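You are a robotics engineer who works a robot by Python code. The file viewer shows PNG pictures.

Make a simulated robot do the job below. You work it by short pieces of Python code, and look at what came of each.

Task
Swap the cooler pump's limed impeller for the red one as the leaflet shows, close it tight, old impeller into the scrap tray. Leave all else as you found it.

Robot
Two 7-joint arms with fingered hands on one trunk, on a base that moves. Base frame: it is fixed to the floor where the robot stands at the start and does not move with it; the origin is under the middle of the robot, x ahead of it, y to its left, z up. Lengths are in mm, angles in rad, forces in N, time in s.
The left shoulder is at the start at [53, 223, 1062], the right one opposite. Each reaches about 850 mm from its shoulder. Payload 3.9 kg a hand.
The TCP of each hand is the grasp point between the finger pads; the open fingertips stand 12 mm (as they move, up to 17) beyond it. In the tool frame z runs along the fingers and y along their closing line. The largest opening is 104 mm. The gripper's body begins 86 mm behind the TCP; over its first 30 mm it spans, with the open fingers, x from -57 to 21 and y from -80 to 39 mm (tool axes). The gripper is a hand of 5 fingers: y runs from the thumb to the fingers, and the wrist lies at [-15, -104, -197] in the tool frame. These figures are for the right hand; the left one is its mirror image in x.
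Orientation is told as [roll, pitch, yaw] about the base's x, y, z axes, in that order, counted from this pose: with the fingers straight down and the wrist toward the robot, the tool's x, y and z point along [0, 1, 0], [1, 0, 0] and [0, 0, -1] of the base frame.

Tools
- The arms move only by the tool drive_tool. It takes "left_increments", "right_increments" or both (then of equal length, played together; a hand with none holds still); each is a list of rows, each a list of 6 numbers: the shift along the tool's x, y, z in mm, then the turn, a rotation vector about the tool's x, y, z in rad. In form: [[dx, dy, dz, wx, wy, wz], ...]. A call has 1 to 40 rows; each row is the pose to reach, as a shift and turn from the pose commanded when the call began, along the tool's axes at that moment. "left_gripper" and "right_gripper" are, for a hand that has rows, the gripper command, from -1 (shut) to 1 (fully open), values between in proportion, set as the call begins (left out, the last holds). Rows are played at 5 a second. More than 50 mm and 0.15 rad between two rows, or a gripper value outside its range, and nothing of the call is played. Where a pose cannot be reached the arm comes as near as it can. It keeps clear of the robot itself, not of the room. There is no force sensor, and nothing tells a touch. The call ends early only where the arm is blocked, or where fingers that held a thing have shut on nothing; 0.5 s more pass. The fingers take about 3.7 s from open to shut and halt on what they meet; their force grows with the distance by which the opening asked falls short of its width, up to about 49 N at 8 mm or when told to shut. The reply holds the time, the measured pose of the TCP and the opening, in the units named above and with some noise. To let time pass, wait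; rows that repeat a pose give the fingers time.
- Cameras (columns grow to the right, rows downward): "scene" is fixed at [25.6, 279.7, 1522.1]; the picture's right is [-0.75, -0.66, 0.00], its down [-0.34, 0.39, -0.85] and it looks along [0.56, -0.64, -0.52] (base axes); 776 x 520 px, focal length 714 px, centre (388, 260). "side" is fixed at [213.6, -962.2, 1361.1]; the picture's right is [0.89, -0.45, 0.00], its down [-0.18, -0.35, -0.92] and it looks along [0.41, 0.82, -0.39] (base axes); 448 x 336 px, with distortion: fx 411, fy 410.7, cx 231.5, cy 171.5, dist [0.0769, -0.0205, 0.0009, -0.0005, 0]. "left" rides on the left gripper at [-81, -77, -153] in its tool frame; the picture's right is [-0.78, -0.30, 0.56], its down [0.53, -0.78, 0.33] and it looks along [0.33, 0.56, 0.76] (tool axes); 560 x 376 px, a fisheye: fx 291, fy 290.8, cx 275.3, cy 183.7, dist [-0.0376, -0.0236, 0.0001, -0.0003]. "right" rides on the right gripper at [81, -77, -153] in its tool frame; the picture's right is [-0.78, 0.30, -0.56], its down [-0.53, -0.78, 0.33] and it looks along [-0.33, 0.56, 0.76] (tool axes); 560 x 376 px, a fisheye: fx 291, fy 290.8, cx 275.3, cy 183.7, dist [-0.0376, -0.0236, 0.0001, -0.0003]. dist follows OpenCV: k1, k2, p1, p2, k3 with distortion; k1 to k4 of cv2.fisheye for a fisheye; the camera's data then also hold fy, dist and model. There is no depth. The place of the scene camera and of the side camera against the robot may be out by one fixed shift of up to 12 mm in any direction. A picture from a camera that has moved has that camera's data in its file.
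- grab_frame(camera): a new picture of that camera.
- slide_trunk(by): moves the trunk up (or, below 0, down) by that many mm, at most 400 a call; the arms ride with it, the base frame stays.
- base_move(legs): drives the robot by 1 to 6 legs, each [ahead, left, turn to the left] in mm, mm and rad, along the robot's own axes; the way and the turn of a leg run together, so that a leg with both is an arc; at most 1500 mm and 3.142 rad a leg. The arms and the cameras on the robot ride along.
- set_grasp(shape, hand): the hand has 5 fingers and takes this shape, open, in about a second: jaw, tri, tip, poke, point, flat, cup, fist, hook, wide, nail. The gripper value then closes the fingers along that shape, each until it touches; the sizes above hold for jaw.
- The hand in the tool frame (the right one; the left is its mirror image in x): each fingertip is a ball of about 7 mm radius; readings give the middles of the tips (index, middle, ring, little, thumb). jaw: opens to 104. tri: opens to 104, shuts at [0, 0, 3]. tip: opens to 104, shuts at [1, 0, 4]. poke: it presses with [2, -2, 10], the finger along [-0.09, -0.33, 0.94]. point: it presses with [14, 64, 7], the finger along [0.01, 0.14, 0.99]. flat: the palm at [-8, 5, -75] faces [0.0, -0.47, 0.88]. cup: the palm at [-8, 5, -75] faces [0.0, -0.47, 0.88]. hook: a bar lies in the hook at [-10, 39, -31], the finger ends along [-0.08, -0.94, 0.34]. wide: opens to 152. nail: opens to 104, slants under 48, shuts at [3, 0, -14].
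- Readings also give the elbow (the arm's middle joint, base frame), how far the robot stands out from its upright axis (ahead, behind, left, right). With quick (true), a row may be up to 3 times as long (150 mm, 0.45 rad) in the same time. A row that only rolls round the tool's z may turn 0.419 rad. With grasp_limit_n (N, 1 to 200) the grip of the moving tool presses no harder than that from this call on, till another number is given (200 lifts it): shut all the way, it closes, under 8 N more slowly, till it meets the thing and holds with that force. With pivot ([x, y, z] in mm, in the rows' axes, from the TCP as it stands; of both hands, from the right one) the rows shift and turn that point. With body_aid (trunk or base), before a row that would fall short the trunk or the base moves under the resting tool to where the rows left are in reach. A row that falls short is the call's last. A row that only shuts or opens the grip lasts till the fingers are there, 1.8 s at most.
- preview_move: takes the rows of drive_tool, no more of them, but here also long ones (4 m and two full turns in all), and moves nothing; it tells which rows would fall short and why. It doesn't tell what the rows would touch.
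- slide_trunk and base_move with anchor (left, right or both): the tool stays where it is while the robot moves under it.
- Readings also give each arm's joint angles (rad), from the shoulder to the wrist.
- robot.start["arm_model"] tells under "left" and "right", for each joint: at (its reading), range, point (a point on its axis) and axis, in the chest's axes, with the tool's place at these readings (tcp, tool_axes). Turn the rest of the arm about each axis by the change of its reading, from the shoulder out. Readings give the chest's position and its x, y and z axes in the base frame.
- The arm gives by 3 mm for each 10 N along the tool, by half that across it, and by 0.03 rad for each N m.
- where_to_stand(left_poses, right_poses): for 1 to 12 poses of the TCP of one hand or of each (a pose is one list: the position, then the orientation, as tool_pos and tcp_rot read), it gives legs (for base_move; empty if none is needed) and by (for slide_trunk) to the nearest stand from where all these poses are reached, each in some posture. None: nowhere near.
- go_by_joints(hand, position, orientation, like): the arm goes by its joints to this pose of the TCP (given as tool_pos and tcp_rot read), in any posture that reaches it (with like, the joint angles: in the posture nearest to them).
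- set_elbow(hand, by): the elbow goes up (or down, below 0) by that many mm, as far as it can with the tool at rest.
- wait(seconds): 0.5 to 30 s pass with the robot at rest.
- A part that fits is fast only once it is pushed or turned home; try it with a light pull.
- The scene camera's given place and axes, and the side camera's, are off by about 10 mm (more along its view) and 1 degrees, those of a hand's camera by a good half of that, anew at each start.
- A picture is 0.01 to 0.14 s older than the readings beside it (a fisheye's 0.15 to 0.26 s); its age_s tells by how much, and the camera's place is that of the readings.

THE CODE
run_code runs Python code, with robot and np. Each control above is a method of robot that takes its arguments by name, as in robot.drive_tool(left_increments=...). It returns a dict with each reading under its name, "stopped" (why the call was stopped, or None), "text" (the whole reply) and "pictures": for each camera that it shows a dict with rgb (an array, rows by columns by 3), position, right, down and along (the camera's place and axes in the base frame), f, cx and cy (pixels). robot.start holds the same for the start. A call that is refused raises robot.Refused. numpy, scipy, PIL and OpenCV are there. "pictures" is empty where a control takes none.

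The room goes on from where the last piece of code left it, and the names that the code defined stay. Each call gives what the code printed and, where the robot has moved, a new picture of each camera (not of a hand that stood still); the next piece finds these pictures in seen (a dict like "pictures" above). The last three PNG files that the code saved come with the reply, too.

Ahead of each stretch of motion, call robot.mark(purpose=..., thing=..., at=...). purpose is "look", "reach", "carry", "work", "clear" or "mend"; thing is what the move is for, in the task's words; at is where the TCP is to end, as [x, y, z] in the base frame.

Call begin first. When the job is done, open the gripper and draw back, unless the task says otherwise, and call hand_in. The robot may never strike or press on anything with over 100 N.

Request:
begin()

```text
The code runs in /workdir/runs/start0.
t: 0.0
left_tool_pos: [499.2, -53.2, 1081.2]
left_tcp_rot: [0.002, -0.004, 0.001]
left_opening: 103.3
left_shape: jaw
left_fingertips: [[-6.0, 58.4, 3.6], [10.0, 58.5, 3.5], [27.7, 59.1, -0.6], [43.7, 57.2, -18.7], [0.8, -58.9, 2.2]]
left_joint angles: [1.861, 0.117, -1.037, 1.602, 1.031, -1.983, 1.239]
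left_elbow: [375.9, 243.3, 1117.2]
right_tool_pos: [369.0, -429.4, 1168.9]
right_tcp_rot: [-0.005, -0.006, -0.002]
right_opening: 103.9
right_shape: jaw
right_fingertips: [[4.8, 58.4, 2.3], [-11.3, 59.3, 4.7], [-27.9, 58.7, -0.1], [-43.9, 57.2, -18.7], [0.2, -59.5, 2.4]]
right_joint angles: [2.089, 1.267, -0.841, 1.806, 1.574, -2.046, 0.492]
right_elbow: [152.9, -532.1, 1115.2]
trunk travel left (down, up): [-185.0, 206.0]
robot x, y, heading: [1.7, -0.0, 0.0]
stands out: [574.0, 422.0, 289.0, 625.0]
chest position: [11.3, -21.0, 1069.9]
chest axes: [[0.9888, 0.0032, -0.1495], [-0.0002, 0.9998, 0.0202], [0.1495, -0.0199, 0.9886]]
at 0 s; pictures: scene, right, left, side
```

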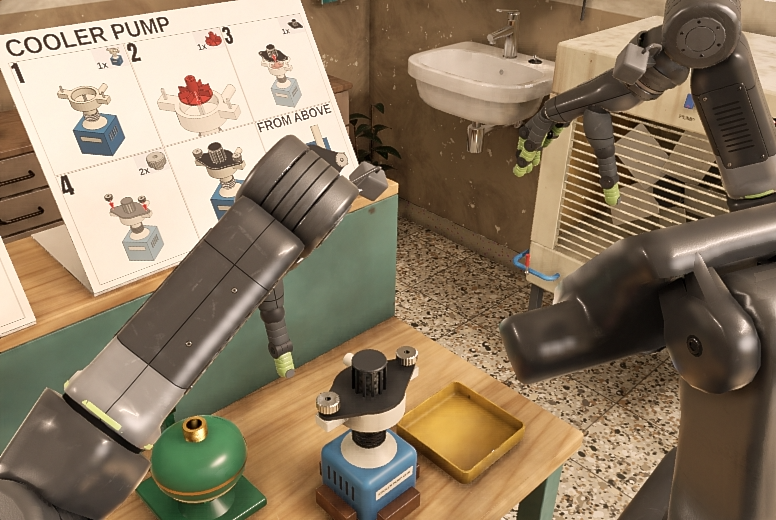

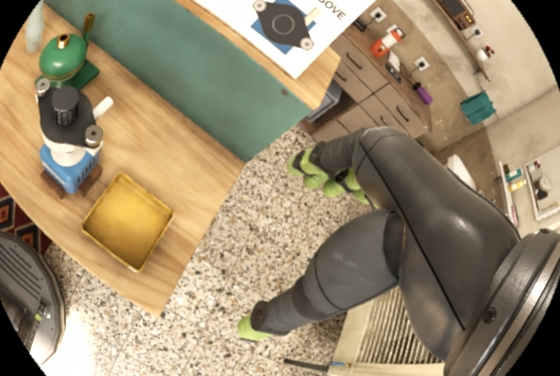

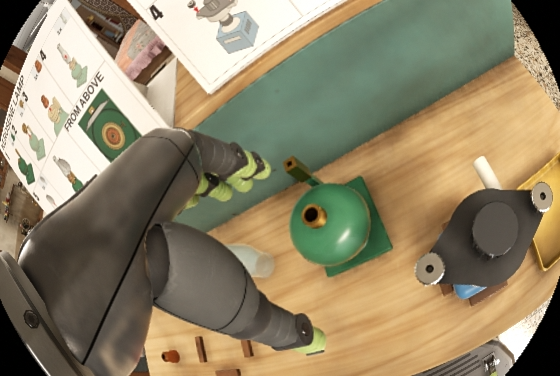

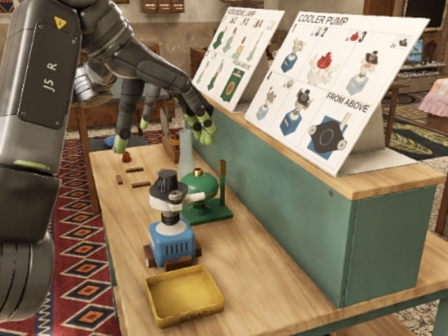

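```python
from PIL import Image
import cv2
P=robot.start['pictures']
print(robot.start.keys())
for k,v in P.items():
    print(k,{a:b for a,b in v.items() if a!='rgb'})
def crop(p,box,name,s=3):
    im=Image.fromarray(p['rgb'] if isinstance(p,dict) else p).crop(box)
    im=im.resize((int(im.width*s),int(im.height*s)),Image.LANCZOS); im.save(name)
crop(P['scene'],(0,0,400,310),'a.png',3.5)
crop(P['scene'],(280,320,560,520),'b.png',5)
crop(P['side'],(80,0,448,336),'c.png',4)
print(robot.start['arm_model'])
```

```text
dict_keys(['stopped', 'text', 't', 'left_tool_pos', 'left_tcp_rot', 'left_opening', 'left_shape', 'left_fingertips', 'left_joint angles', 'left_elbow', 'right_tool_pos', 'right_tcp_rot', 'right_opening', 'right_shape', 'right_fingertips', 'right_joint angles', 'right_elbow', 'trunk travel left (down, up)', 'robot x, y, heading', 'stands out', 'chest position', 'chest axes', 'pictures', 'arm_model'])
scene {'position': array([  25.6,  279.7, 1522.1]), 'right': array([-0.7532, -0.6578,  0.    ]), 'down': array([-0.343 ,  0.3928, -0.8532]), 'along': array([ 0.5613, -0.6427, -0.5215]), 'f': 714.3, 'cx': 388.0, 'cy': 260.0, 'age_s': 0.024}
right {'position': array([ 291. , -348. , 1319.6]), 'right': array([ 0.2904, -0.7741,  0.5625]), 'down': array([-0.7765, -0.5341, -0.3343]), 'along': array([ 0.5592, -0.3396, -0.7563]), 'f': 291.0, 'cx': 275.3, 'cy': 183.7, 'fy': 290.8, 'dist': array([-0.0376, -0.0236,  0.0001, -0.0003]), 'model': 'fisheye', 'age_s': 0.206}
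left {'position': array([ 420.9, -135.1, 1233.4]), 'right': array([-0.2909, -0.7756, -0.5601]), 'down': array([-0.7768,  0.5333, -0.335 ]), 'along': array([ 0.5586,  0.3377, -0.7576]), 'f': 291.0, 'cx': 275.3, 'cy': 183.7, 'fy': 290.8, 'dist': array([-0.0376, -0.0236,  0.0001, -0.0003]), 'model': 'fisheye', 'age_s': 0.203}
side {'position': array([ 213.6, -962.2, 1361.1]), 'right': array([ 0.8932, -0.4497,  0.    ]), 'down': array([-0.1751, -0.3478, -0.9211]), 'along': array([ 0.4142,  0.8227, -0.3894]), 'f': 411.0, 'cx': 231.5, 'cy': 171.5, 'fy': 410.7, 'dist': array([ 0.0769, -0.0205,  0.0009, -0.0005,  0.    ]), 'model': 'radial', 'age_s': 0.019}
{'left': {'at': [1.86087, 0.11764, -1.03603, 1.60308, 1.03097, -1.98339, 1.23866], 'range': [[-1.15192, 2.96706], [-0.40143, 2.56563], [-2.56563, 2.56563], [0.03491, 2.51327], [-2.86234, 2.86234], [-2.00713, 2.00713], [-3.00197, 3.00197]], 'point': [[42.8, 174.9, -4.8], [43.0, 244.4, -6.2], [136.6, 256.2, 21.3], [354.1, 266.8, 96.1], [365.2, 186.7, 152.9], [348.5, 12.5, 260.8], [387.9, 11.0, 222.4]], 'axis': [[-0.003, -0.9998, 0.0199], [-0.2841, 0.02, 0.9586], [-0.9525, -0.1201, -0.2798], [0.3002, -0.5231, -0.7977], [0.0813, 0.8472, -0.525], [-0.6609, -0.3485, -0.6646], [-0.716, 0.0276, 0.6975]], 'slides': [False, False, False, False, False, False, False], 'tcp': [481.6, -9.4, 82.4], 'tool_axes': [[0.0031, 0.9993, -0.0364], [0.9884, 0.0025, 0.1517], [0.1517, -0.0364, -0.9878]]}, 'right': {'at': [2.08916, 1.26781, -0.84125, 1.80624, 1.57429, -2.04535, 0.49253], 'range': [[-1.15192, 2.96706], [-0.40143, 2.56563], [-2.56563, 2.56563], [0.03491, 2.51327], [-2.86234, 2.86234], [-2.00713, 2.00713], [-3.00197, 3.00197]], 'point': [[41.9, -132.1, 1.3], [41.7, -201.6, 2.7], [66.9, -295.2, 19.0], [131.5, -508.7, 75.7], [159.4, -482.1,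 166.6], [205.1, -388.4, 343.9], [244.6, -390.4, 305.6]], 'axis': [[-0.003, -0.9998, 0.0199], [0.4937, -0.0188, -0.8694], [0.2566, -0.9521, 0.1663], [-0.9219, -0.1894, 0.338], [0.2224, 0.4555, 0.862], [0.3204, -0.8692, 0.3766], [0.7174, -0.037, -0.6957]], 'slides': [False, False, False, False, False, False, False], 'tcp': [338.8, -382.4, 164.6], 'tool_axes': [[0.0101, 0.999, -0.0427], [0.9881, -0.0035, 0.154], [0.1537, -0.0437, -0.9871]]}}
at 0 s; pictures: a.png, b.png, c.png
```

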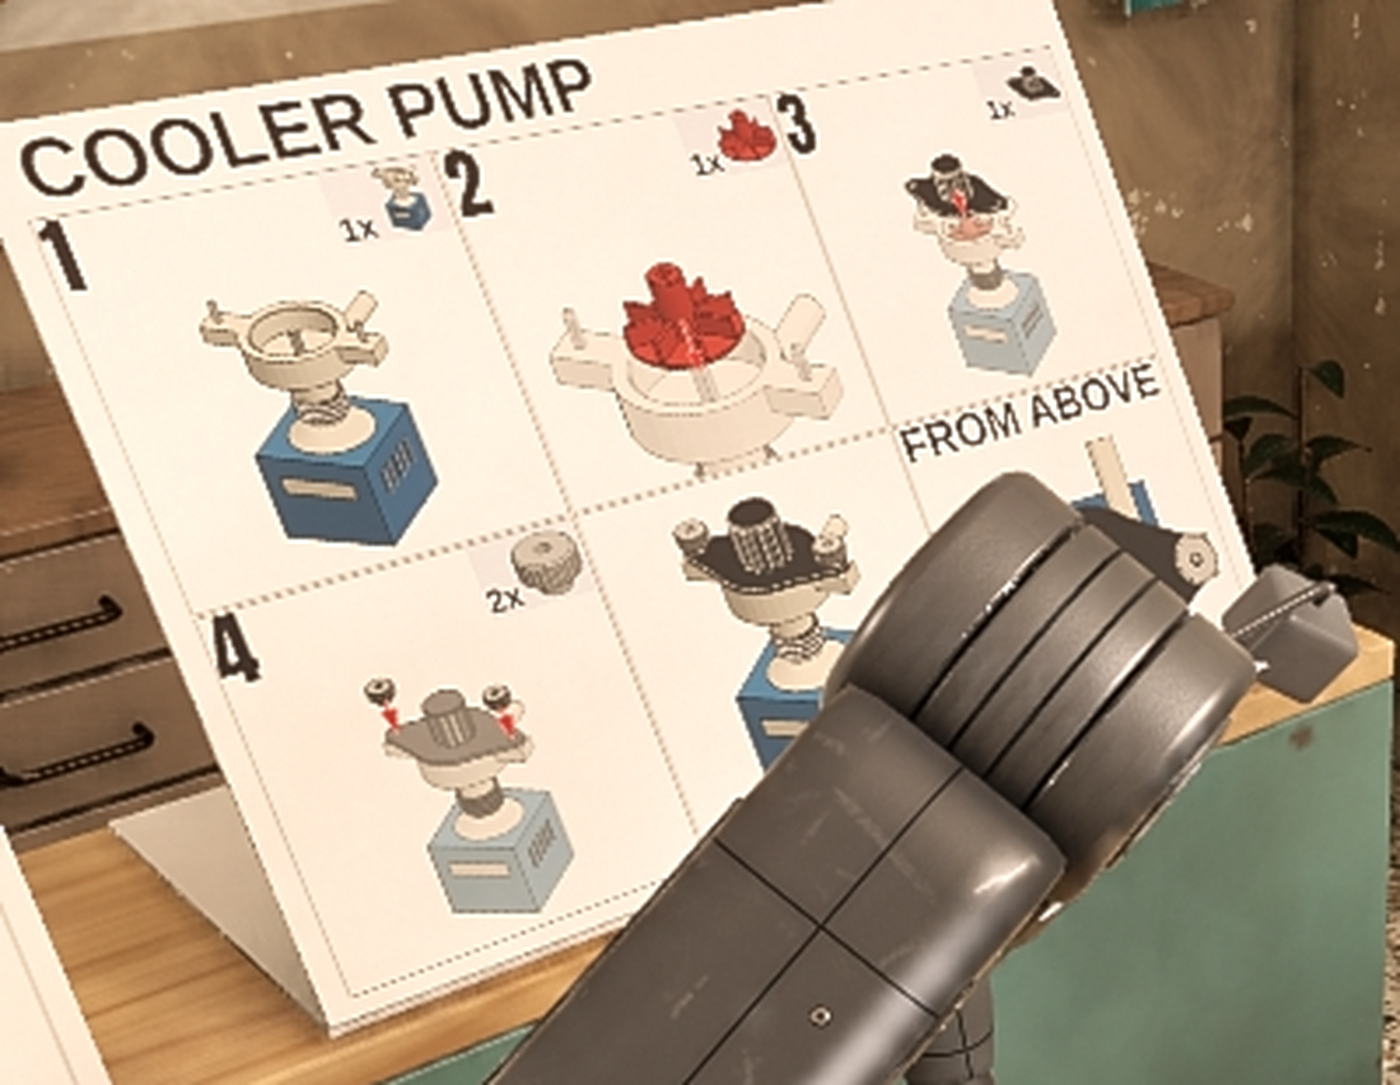

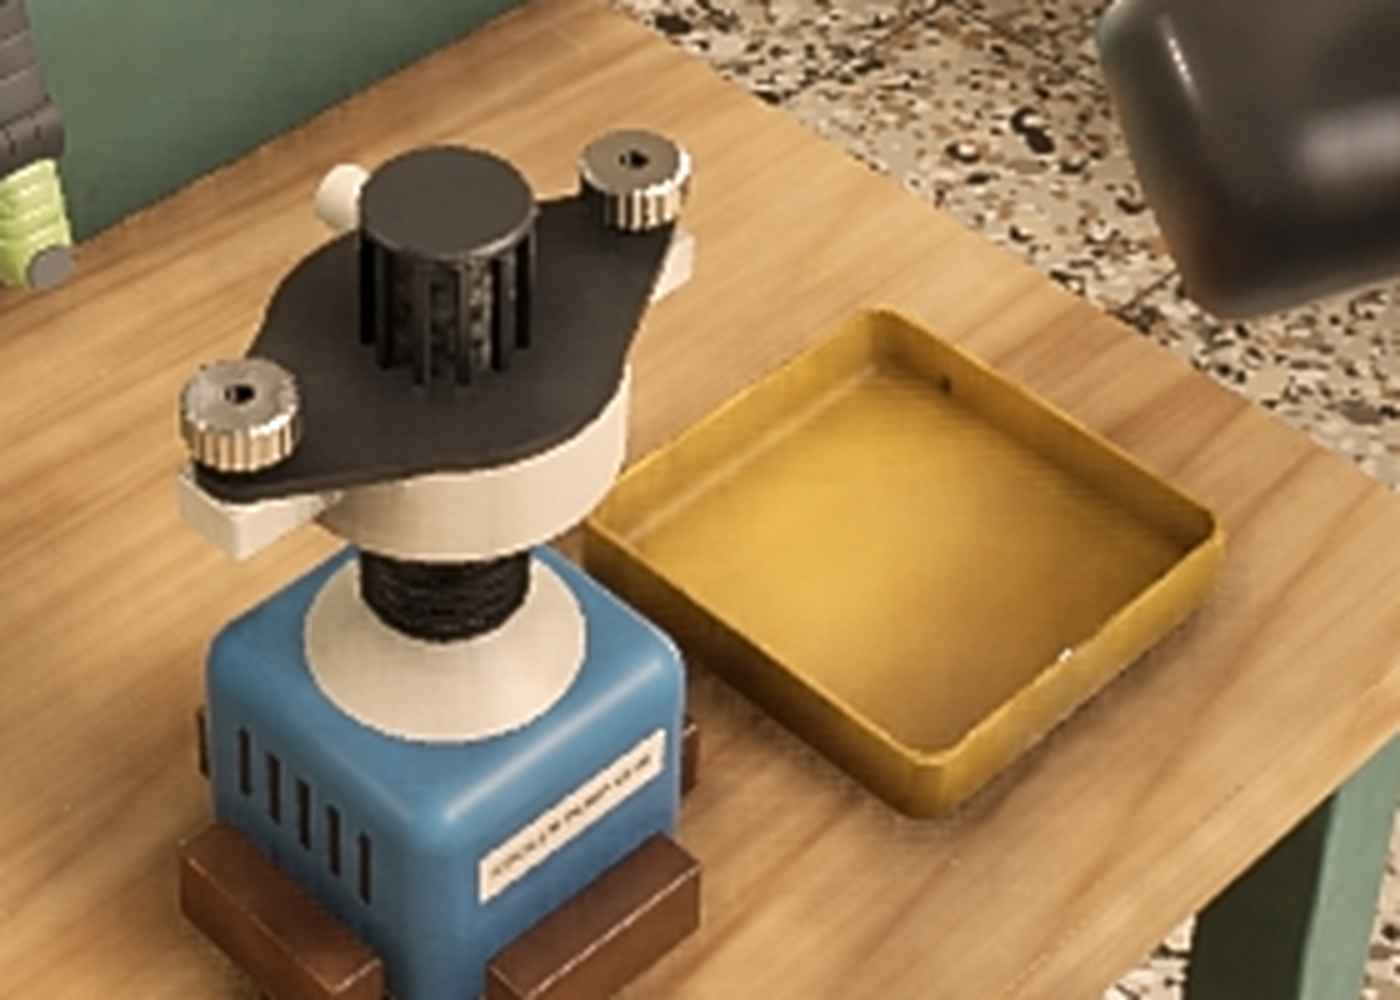

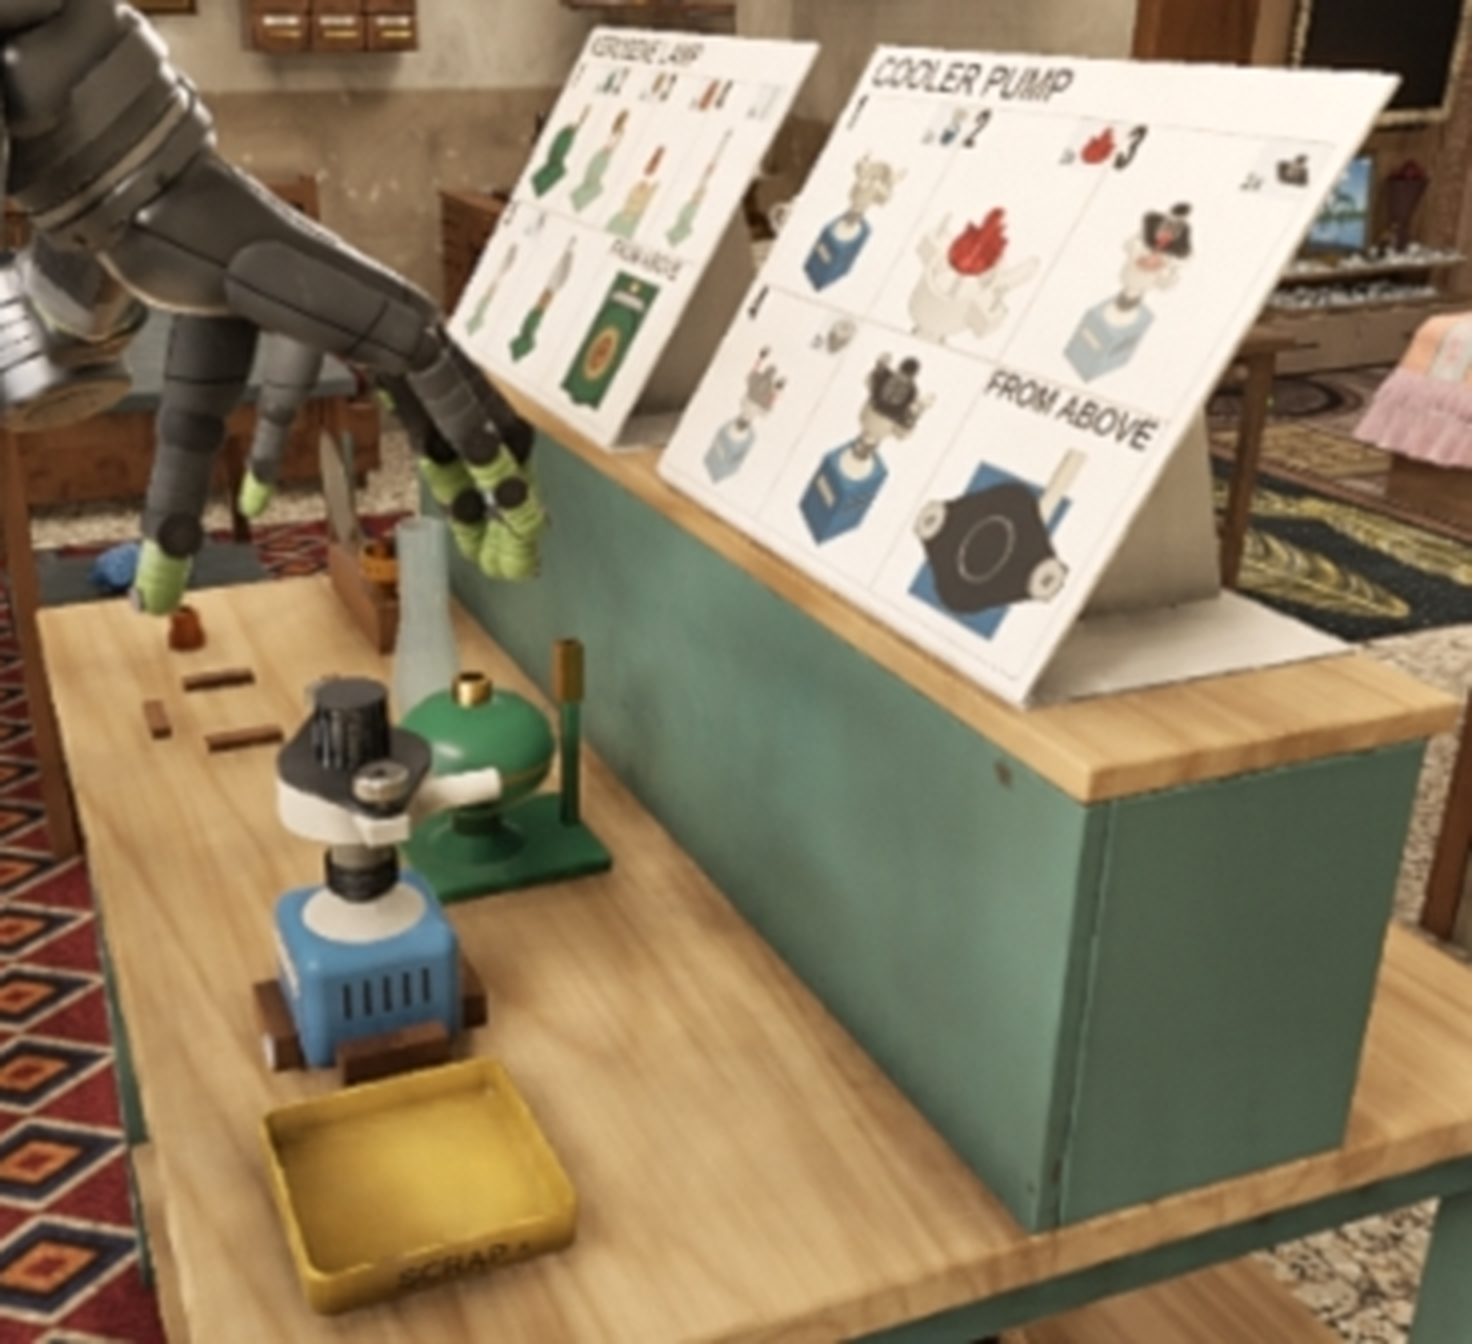

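```python
crop(P['left'],(0,0,560,376),'a.png',2.8)
crop(P['right'],(0,0,560,376),'b.png',2.8)
crop(P['scene'],(0,0,776,520),'c.png',2)
```

```text
at 0 s; pictures: a.png, b.png, c.png
```

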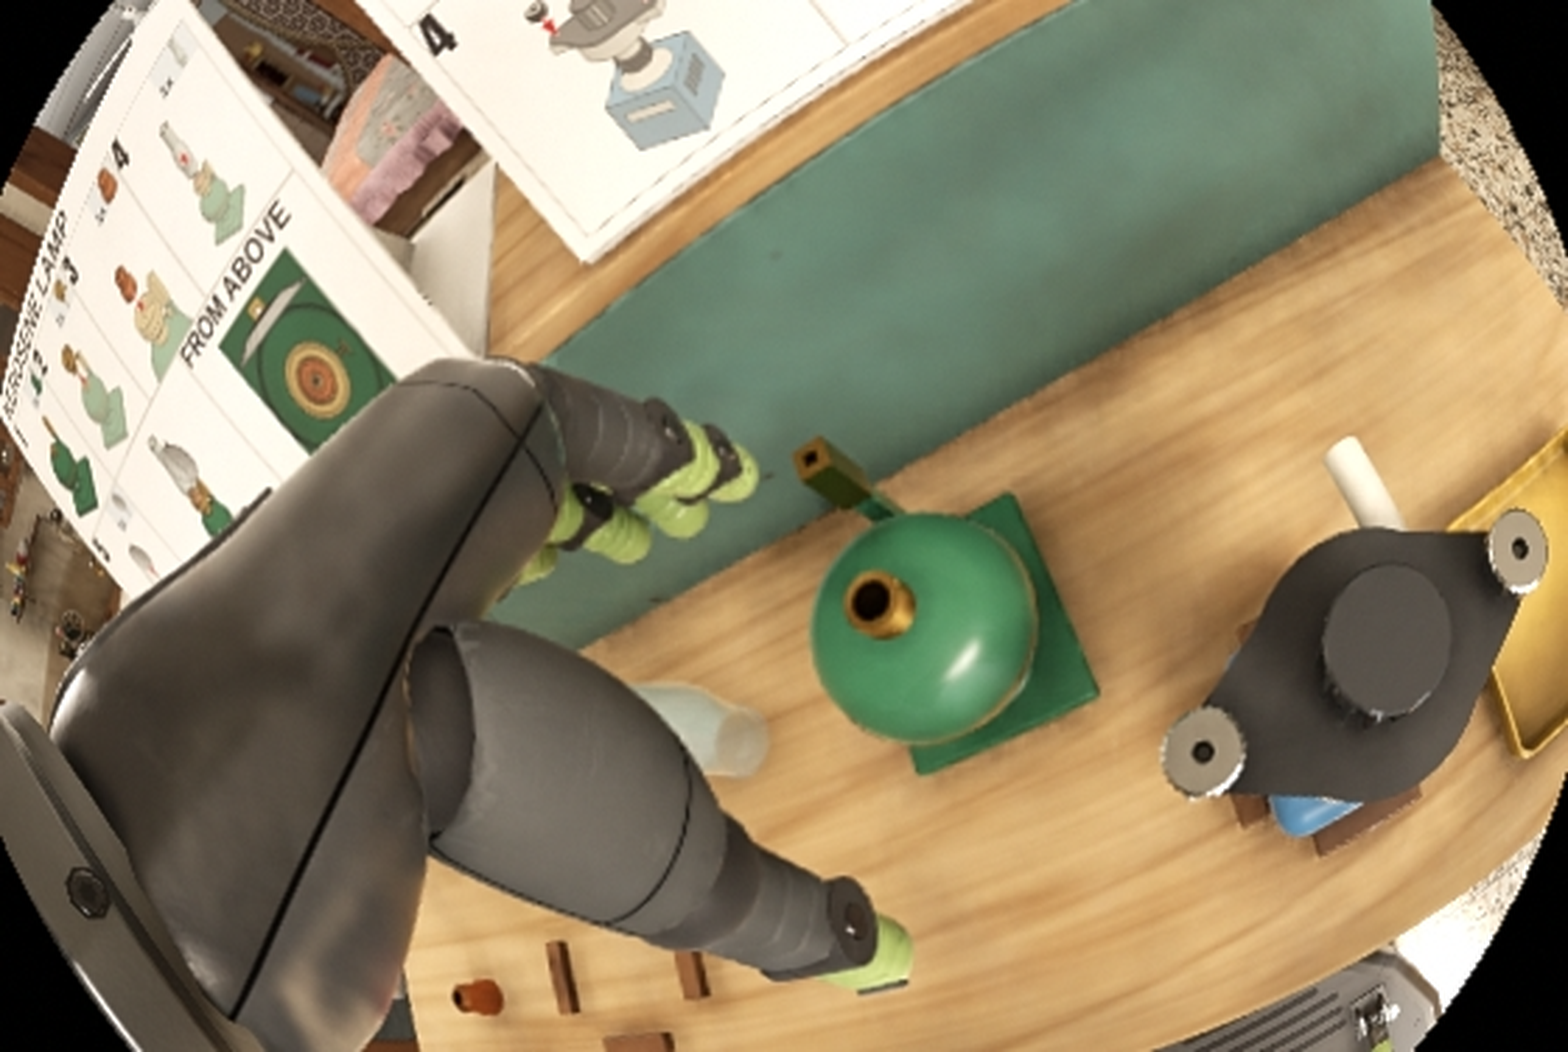

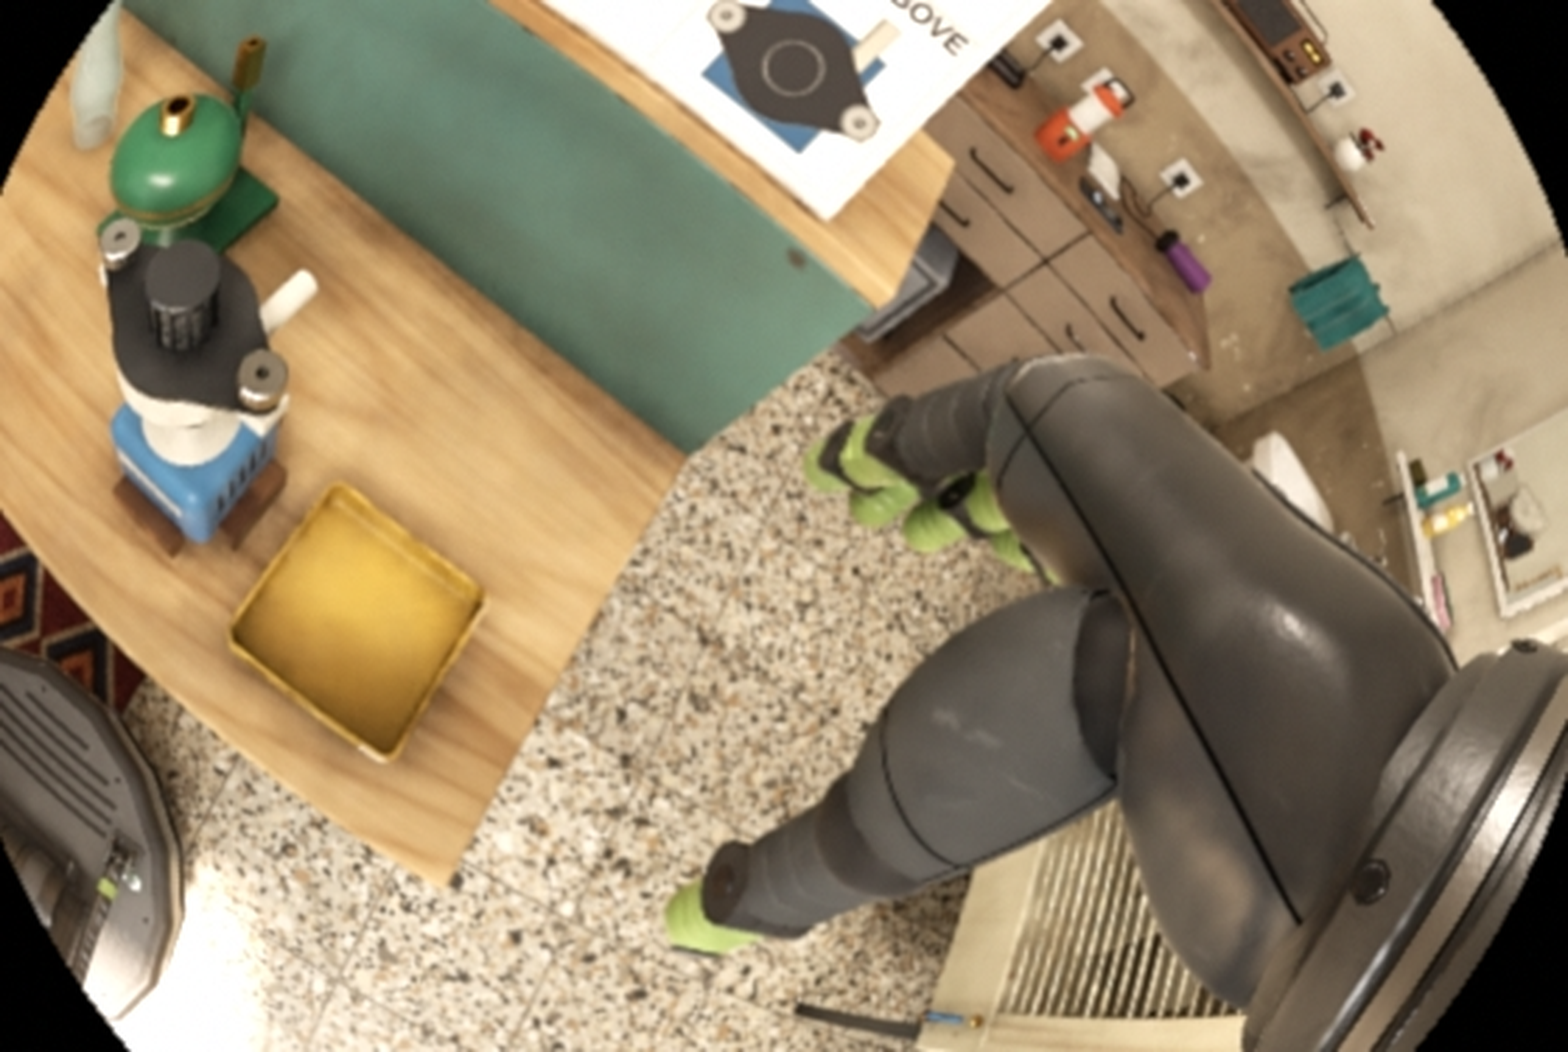

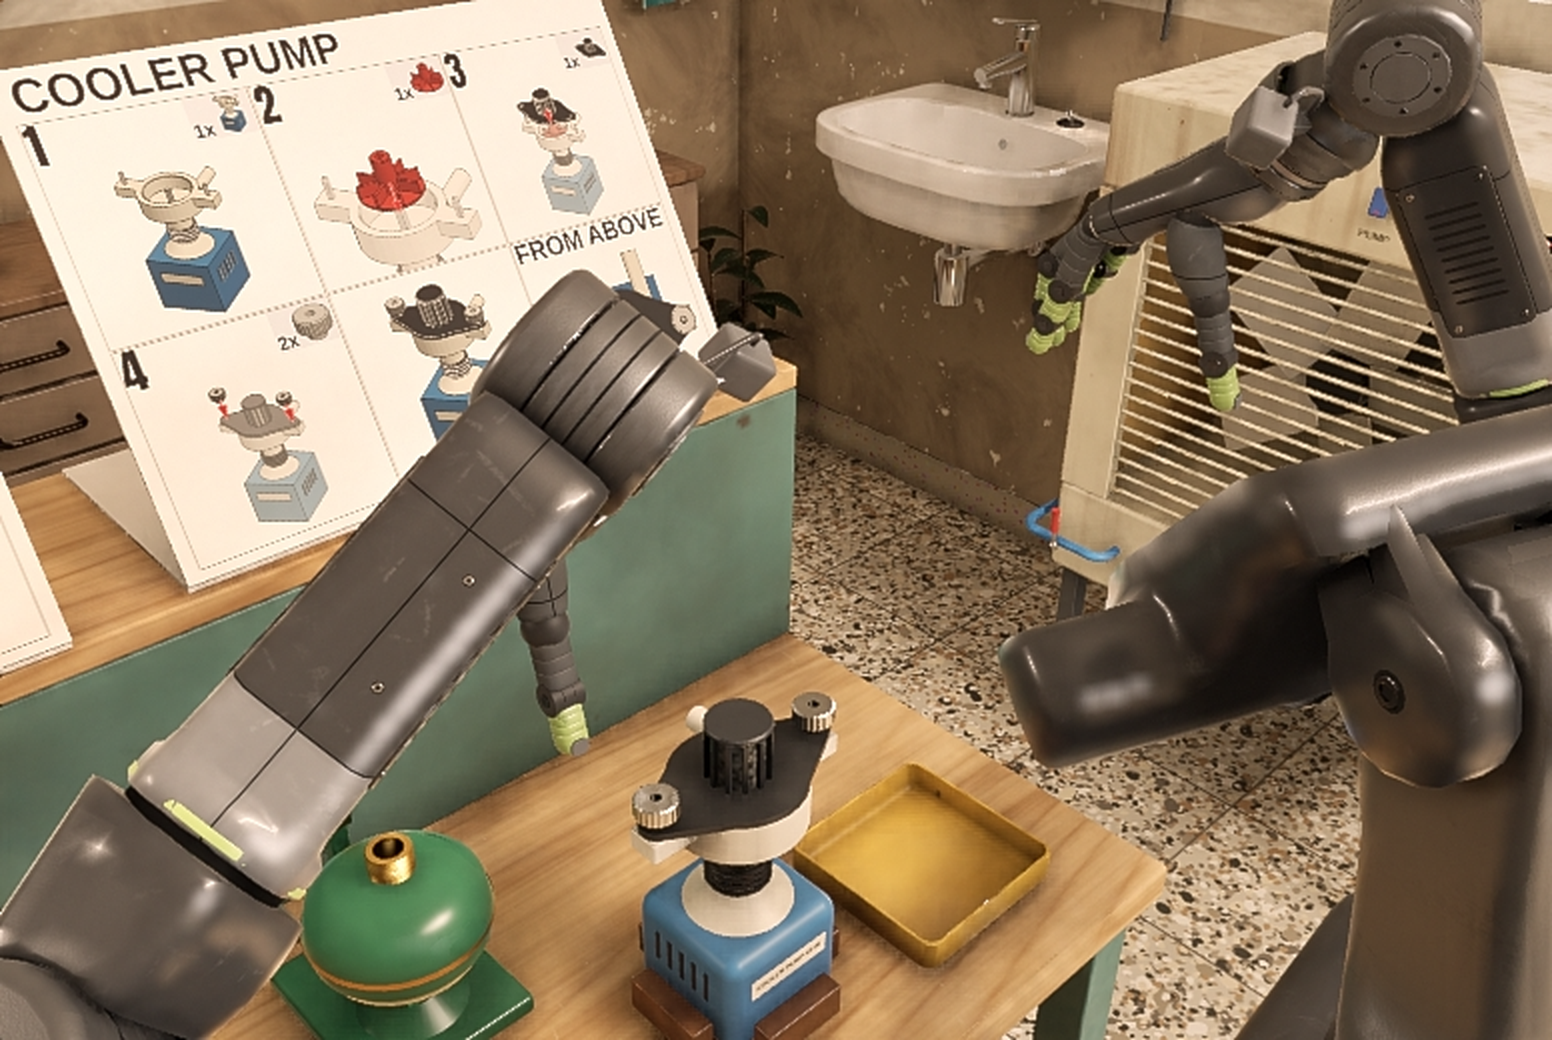

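```python
def avg(cam,n=6):
    fs=[robot.grab_frame(camera=cam)['pictures'][cam] for _ in range(n)]
    p=dict(fs[-1]); p['rgb']=np.clip(np.mean([f['rgb'].astype(float) for f in fs],0),0,255).astype(np.uint8)
    for k in ['position','right','down','along']: p[k]=np.mean([f[k] for f in fs],0)
    return p
def ray(p,uv):
    fx=p['f'];fy=p.get('fy',fx)
    K=np.array([[fx,0,p['cx']],[0,fy,p['cy']],[0,0,1.]])
    pt=np.array(uv,float).reshape(1,1,2)
    if p.get('model')=='fisheye': n=cv2.fisheye.undistortPoints(pt,K,np.array(p['dist'],float)).ravel()
    elif 'dist' in p: n=cv2.undistortPoints(pt,K,np.array(p['dist'],float)).ravel()
    else: n=np.array([(uv[0]-p['cx'])/fx,(uv[1]-p['cy'])/fy])
    d=n[0]*np.array(p['right'])+n[1]*np.array(p['down'])+np.array(p['along'])
    return np.array(p['position'],float),d/np.linalg.norm(d)
def proj(p,X):
    X=np.atleast_2d(np.array(X,float))-p['position']
    c=np.stack([X@p['right'],X@p['down'],X@p['along']],1)
    fx=p['f'];fy=p.get('fy',fx)
    K=np.array([[fx,0,p['cx']],[0,fy,p['cy']],[0,0,1.]])
    if p.get('model')=='fisheye':
        r=np.hypot(c[:,0],c[:,1]); th=np.arctan2(r,c[:,2]); k=p['dist']
        td=th*(1+k[0]*th**2+k[1]*th**4+k[2]*th**6+k[3]*th**8)
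        o=np.stack([fx*td*c[:,0]/(r+1e-12)+p['cx'],fy*td*c[:,1]/(r+1e-12)+p['cy']],1)
    else:
        o=cv2.projectPoints(c,np.zeros(3),np.zeros(3),K,np.array(p.get('dist',np.zeros(5)),float))[0].reshape(-1,2)
    return o.squeeze()
def tri(obs):
    A=np.zeros((3,3));b=np.zeros(3);rs=[ray(p,uv) for p,uv in obs]
    for o,d in rs:
        M=np.eye(3)-np.outer(d,d);A+=M;b+=M@o
    X=np.linalg.solve(A,b)
    return X.round(1),[round(float(np.linalg.norm(np.cross(X-o,d))),1) for o,d in rs]
def onz(p,uv,z):
    o,d=ray(p,uv);return (o+d*(z-o[2])/d[2]).round(1)
S0={c:avg(c) for c in ['scene','side','left','right']}
crop(S0['side'],(85,100,245,230),'a.png',9)
crop(S0['left'],(130,220,330,376),'b.png',7)
crop(S0['side'],(85,200,448,336),'c.png',4)
print(robot.grab_frame(camera='side')['text'])
```

```text
taken
at 0 s; pictures: a.png, b.png, c.png
```

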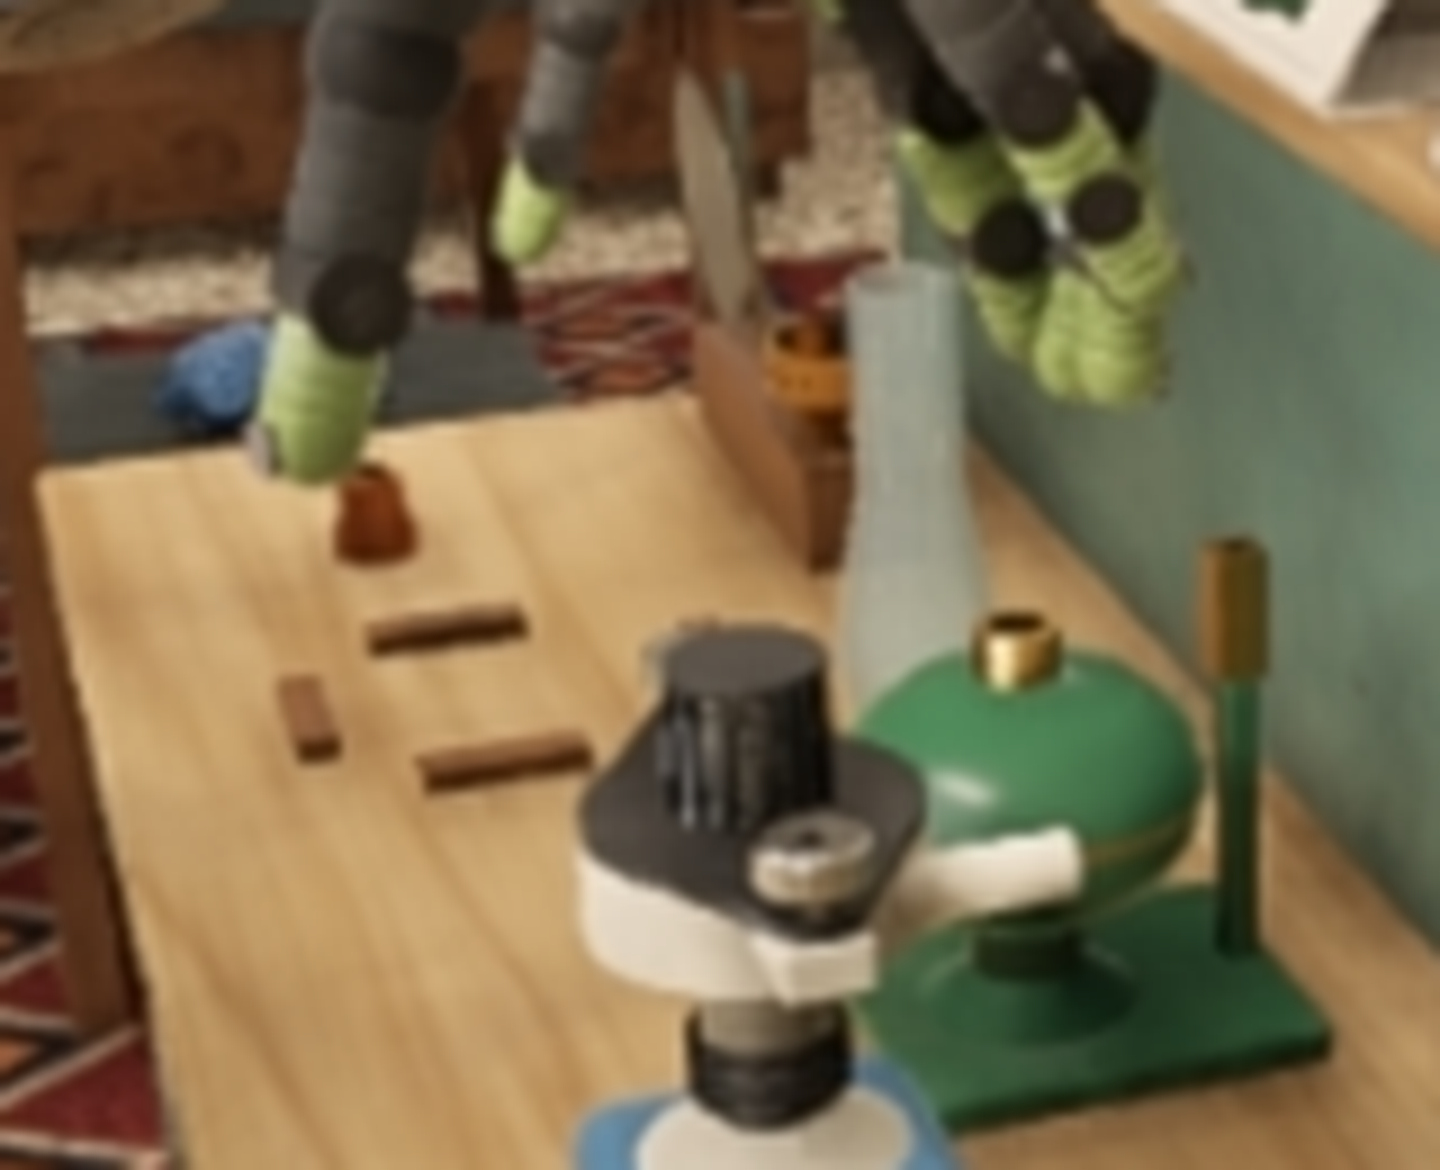

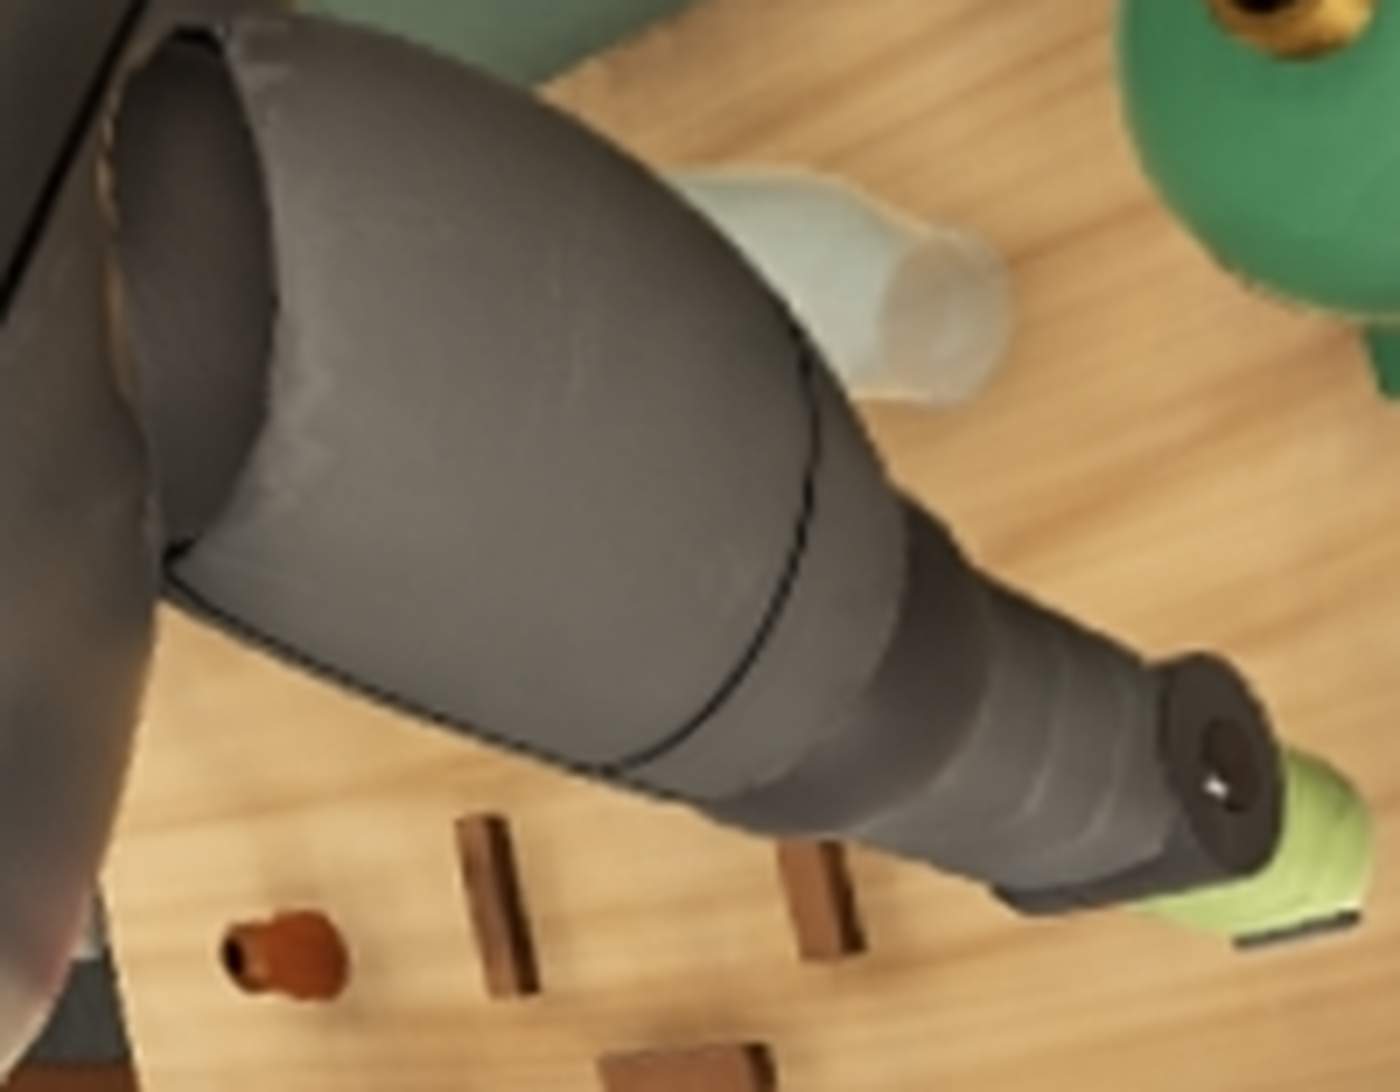

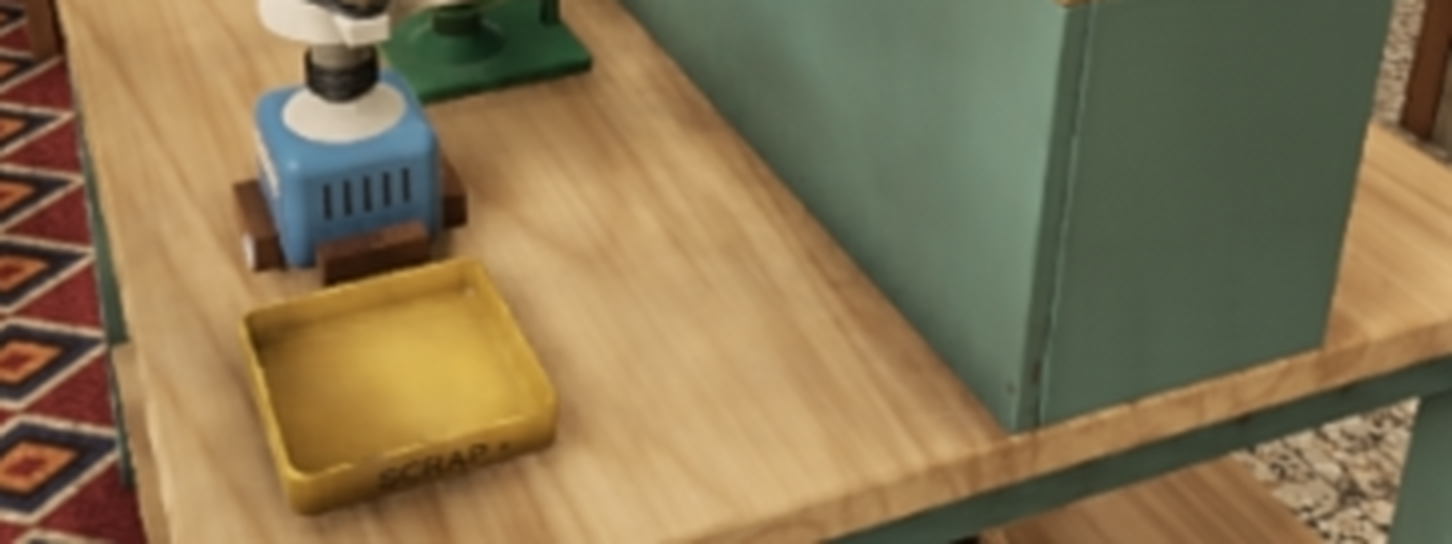

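```python
sc,sd,L,R=[S0[k] for k in ['scene','side','left','right']]
pts={
'nutL':[(sc,(280+239/5-.5,320+394/5-.5)),(L,(1203/2.8-.5,751/2.8-.5)),(R,(120/2.8-.5,238/2.8-.5))],
'nutR':[(sc,(280+634/5-.5,320+159/5-.5)),(L,(1521/2.8-.5,548/2.8-.5)),(R,(263/2.8-.5,374/2.8-.5)),(sd,(85+813/9-.5,100+838/9-.5))],
'knob':[(sc,(280+448/5-.5,320+200/5-.5)),(L,(1387/2.8-.5,638/2.8-.5)),(R,(183/2.8-.5,272/2.8-.5)),(sd,(85+745/9-.5,100+660/9-.5))],
'tabcorner':[(sc,(582,433)),(R,(447/2.8,884/2.8))],
'wallcorner':[(sc,(395,317)),(R,(690/2.8,455/2.8)),(L,(1441/2.8,157/2.8)),(sd,(85+1015/4,200+434/4))],
'lamptop':[(sc,(389/2,850/2)),(R,(178/2.8,105/2.8)),(L,(870/2.8,600/2.8)),(sd,(85+1018/9,100+626/9))],
'trayfarL':[(sc,(280+590/5,320+515/5)),(R,(340/2.8,485/2.8)),(sd,(85+472/4,200+260/4))],
'trayfarR':[(sc,(280+878/5,320+310/5)),(R,(483/2.8,595/2.8)),(sd,(85+556/4,200+397/4))],
'traynearR':[(sc,(280+1222/5,320+530/5)),(R,(388/2.8,758/2.8)),(sd,(85+293/4,200+477/4))],
'traynearL':[(sc,(280+928/5,320+765/5)),(R,(230/2.8,638/2.8)),(sd,(85+243/4,200+317/4))],
'cap':[(L,(130+237/7,220+955/7)),(sd,(85+372/9,100+470/9))],
'chimbase':[(L,(130+950/7,220+315/7)),(R,(92/2.8,130/2.8))],
'shelfcorner':[(sc,(398,184)),(R,(885/2.8,295/2.8)),(sd,(80+1088/4,770/4))],
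}
for k,v in pts.items(): print(k,tri(v), tri([x for x in v if x[0] is L or x[0] is R])[0] if sum(x[0] is L or x[0] is R for x in v)==2 else '')
```

```text
nutL (array([ 451.4, -121.9,  988.8]), [9.4, 8.8, 0.9]) [ 444.9 -128.4  998. ]
nutR (array([ 441.3, -242.3,  995.1]), [10.4, 11.0, 3.2, 7.6]) [ 433.4 -246.6 1003.3]
knob (array([ 447.2, -182.1, 1014.4]), [8.3, 10.1, 2.3, 7.3]) [ 439.7 -187.  1021.3]
tabcorner (array([ 301.1, -465.3,  777.7]), [4.9, 4.9]) 
wallcorner (array([ 672.8, -491.9,  805.1]), [14.1, 2.0, 13.1, 9.0]) [ 655.8 -486.8  826.2]
lamptop (array([580.2, -28. , 936.7]), [5.2, 4.9, 7.4, 8.3]) [573.4 -32.5 936.8]
trayfarL (array([ 488.4, -275.4,  823.4]), [5.2, 8.3, 7.2]) 
trayfarR (array([ 479.3, -394.6,  825.1]), [5.8, 8.2, 7.9]) 
traynearR (array([ 354.6, -385.9,  823.8]), [6.5, 8.9, 6.3]) 
traynearL (array([ 365.5, -265.2,  823. ]), [5.8, 9.5, 7.0]) 
cap (array([487.2, 412.6, 864.8]), [7.9, 7.9]) 
chimbase (array([596.1, 127.2, 809.9]), [0.4, 0.4]) [596.1 127.2 809.9]
shelfcorner (array([ 677.3, -489.1, 1048.9]), [4.1, 3.3, 7.0])
at 0 s; pictures: none, as the robot has not moved
```

```python
def ortho(p,xr,yr,z,s=1):
    xs=np.arange(xr[1],xr[0],-1/s); ys=np.arange(yr[1],yr[0],-1/s)
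    X,Y=np.meshgrid(xs,ys,indexing='ij')
    W=np.stack([X.ravel(),Y.ravel(),np.full(X.size,z)],1)
    uv=proj(p,W).astype(np.float32)
    uv[((W-p['position'])@p['along'])<=0]=-1
    uv=uv.reshape(X.shape+(2,))
    return cv2.remap(p['rgb'],uv[...,0],uv[...,1],cv2.INTER_CUBIC)
Image.fromarray(np.vstack([ortho(S0[c],(280,720),(-520,750),800) for c in ['side','left','right']])).save('a.png')
```

```text
at 0 s; pictures: a.png
```

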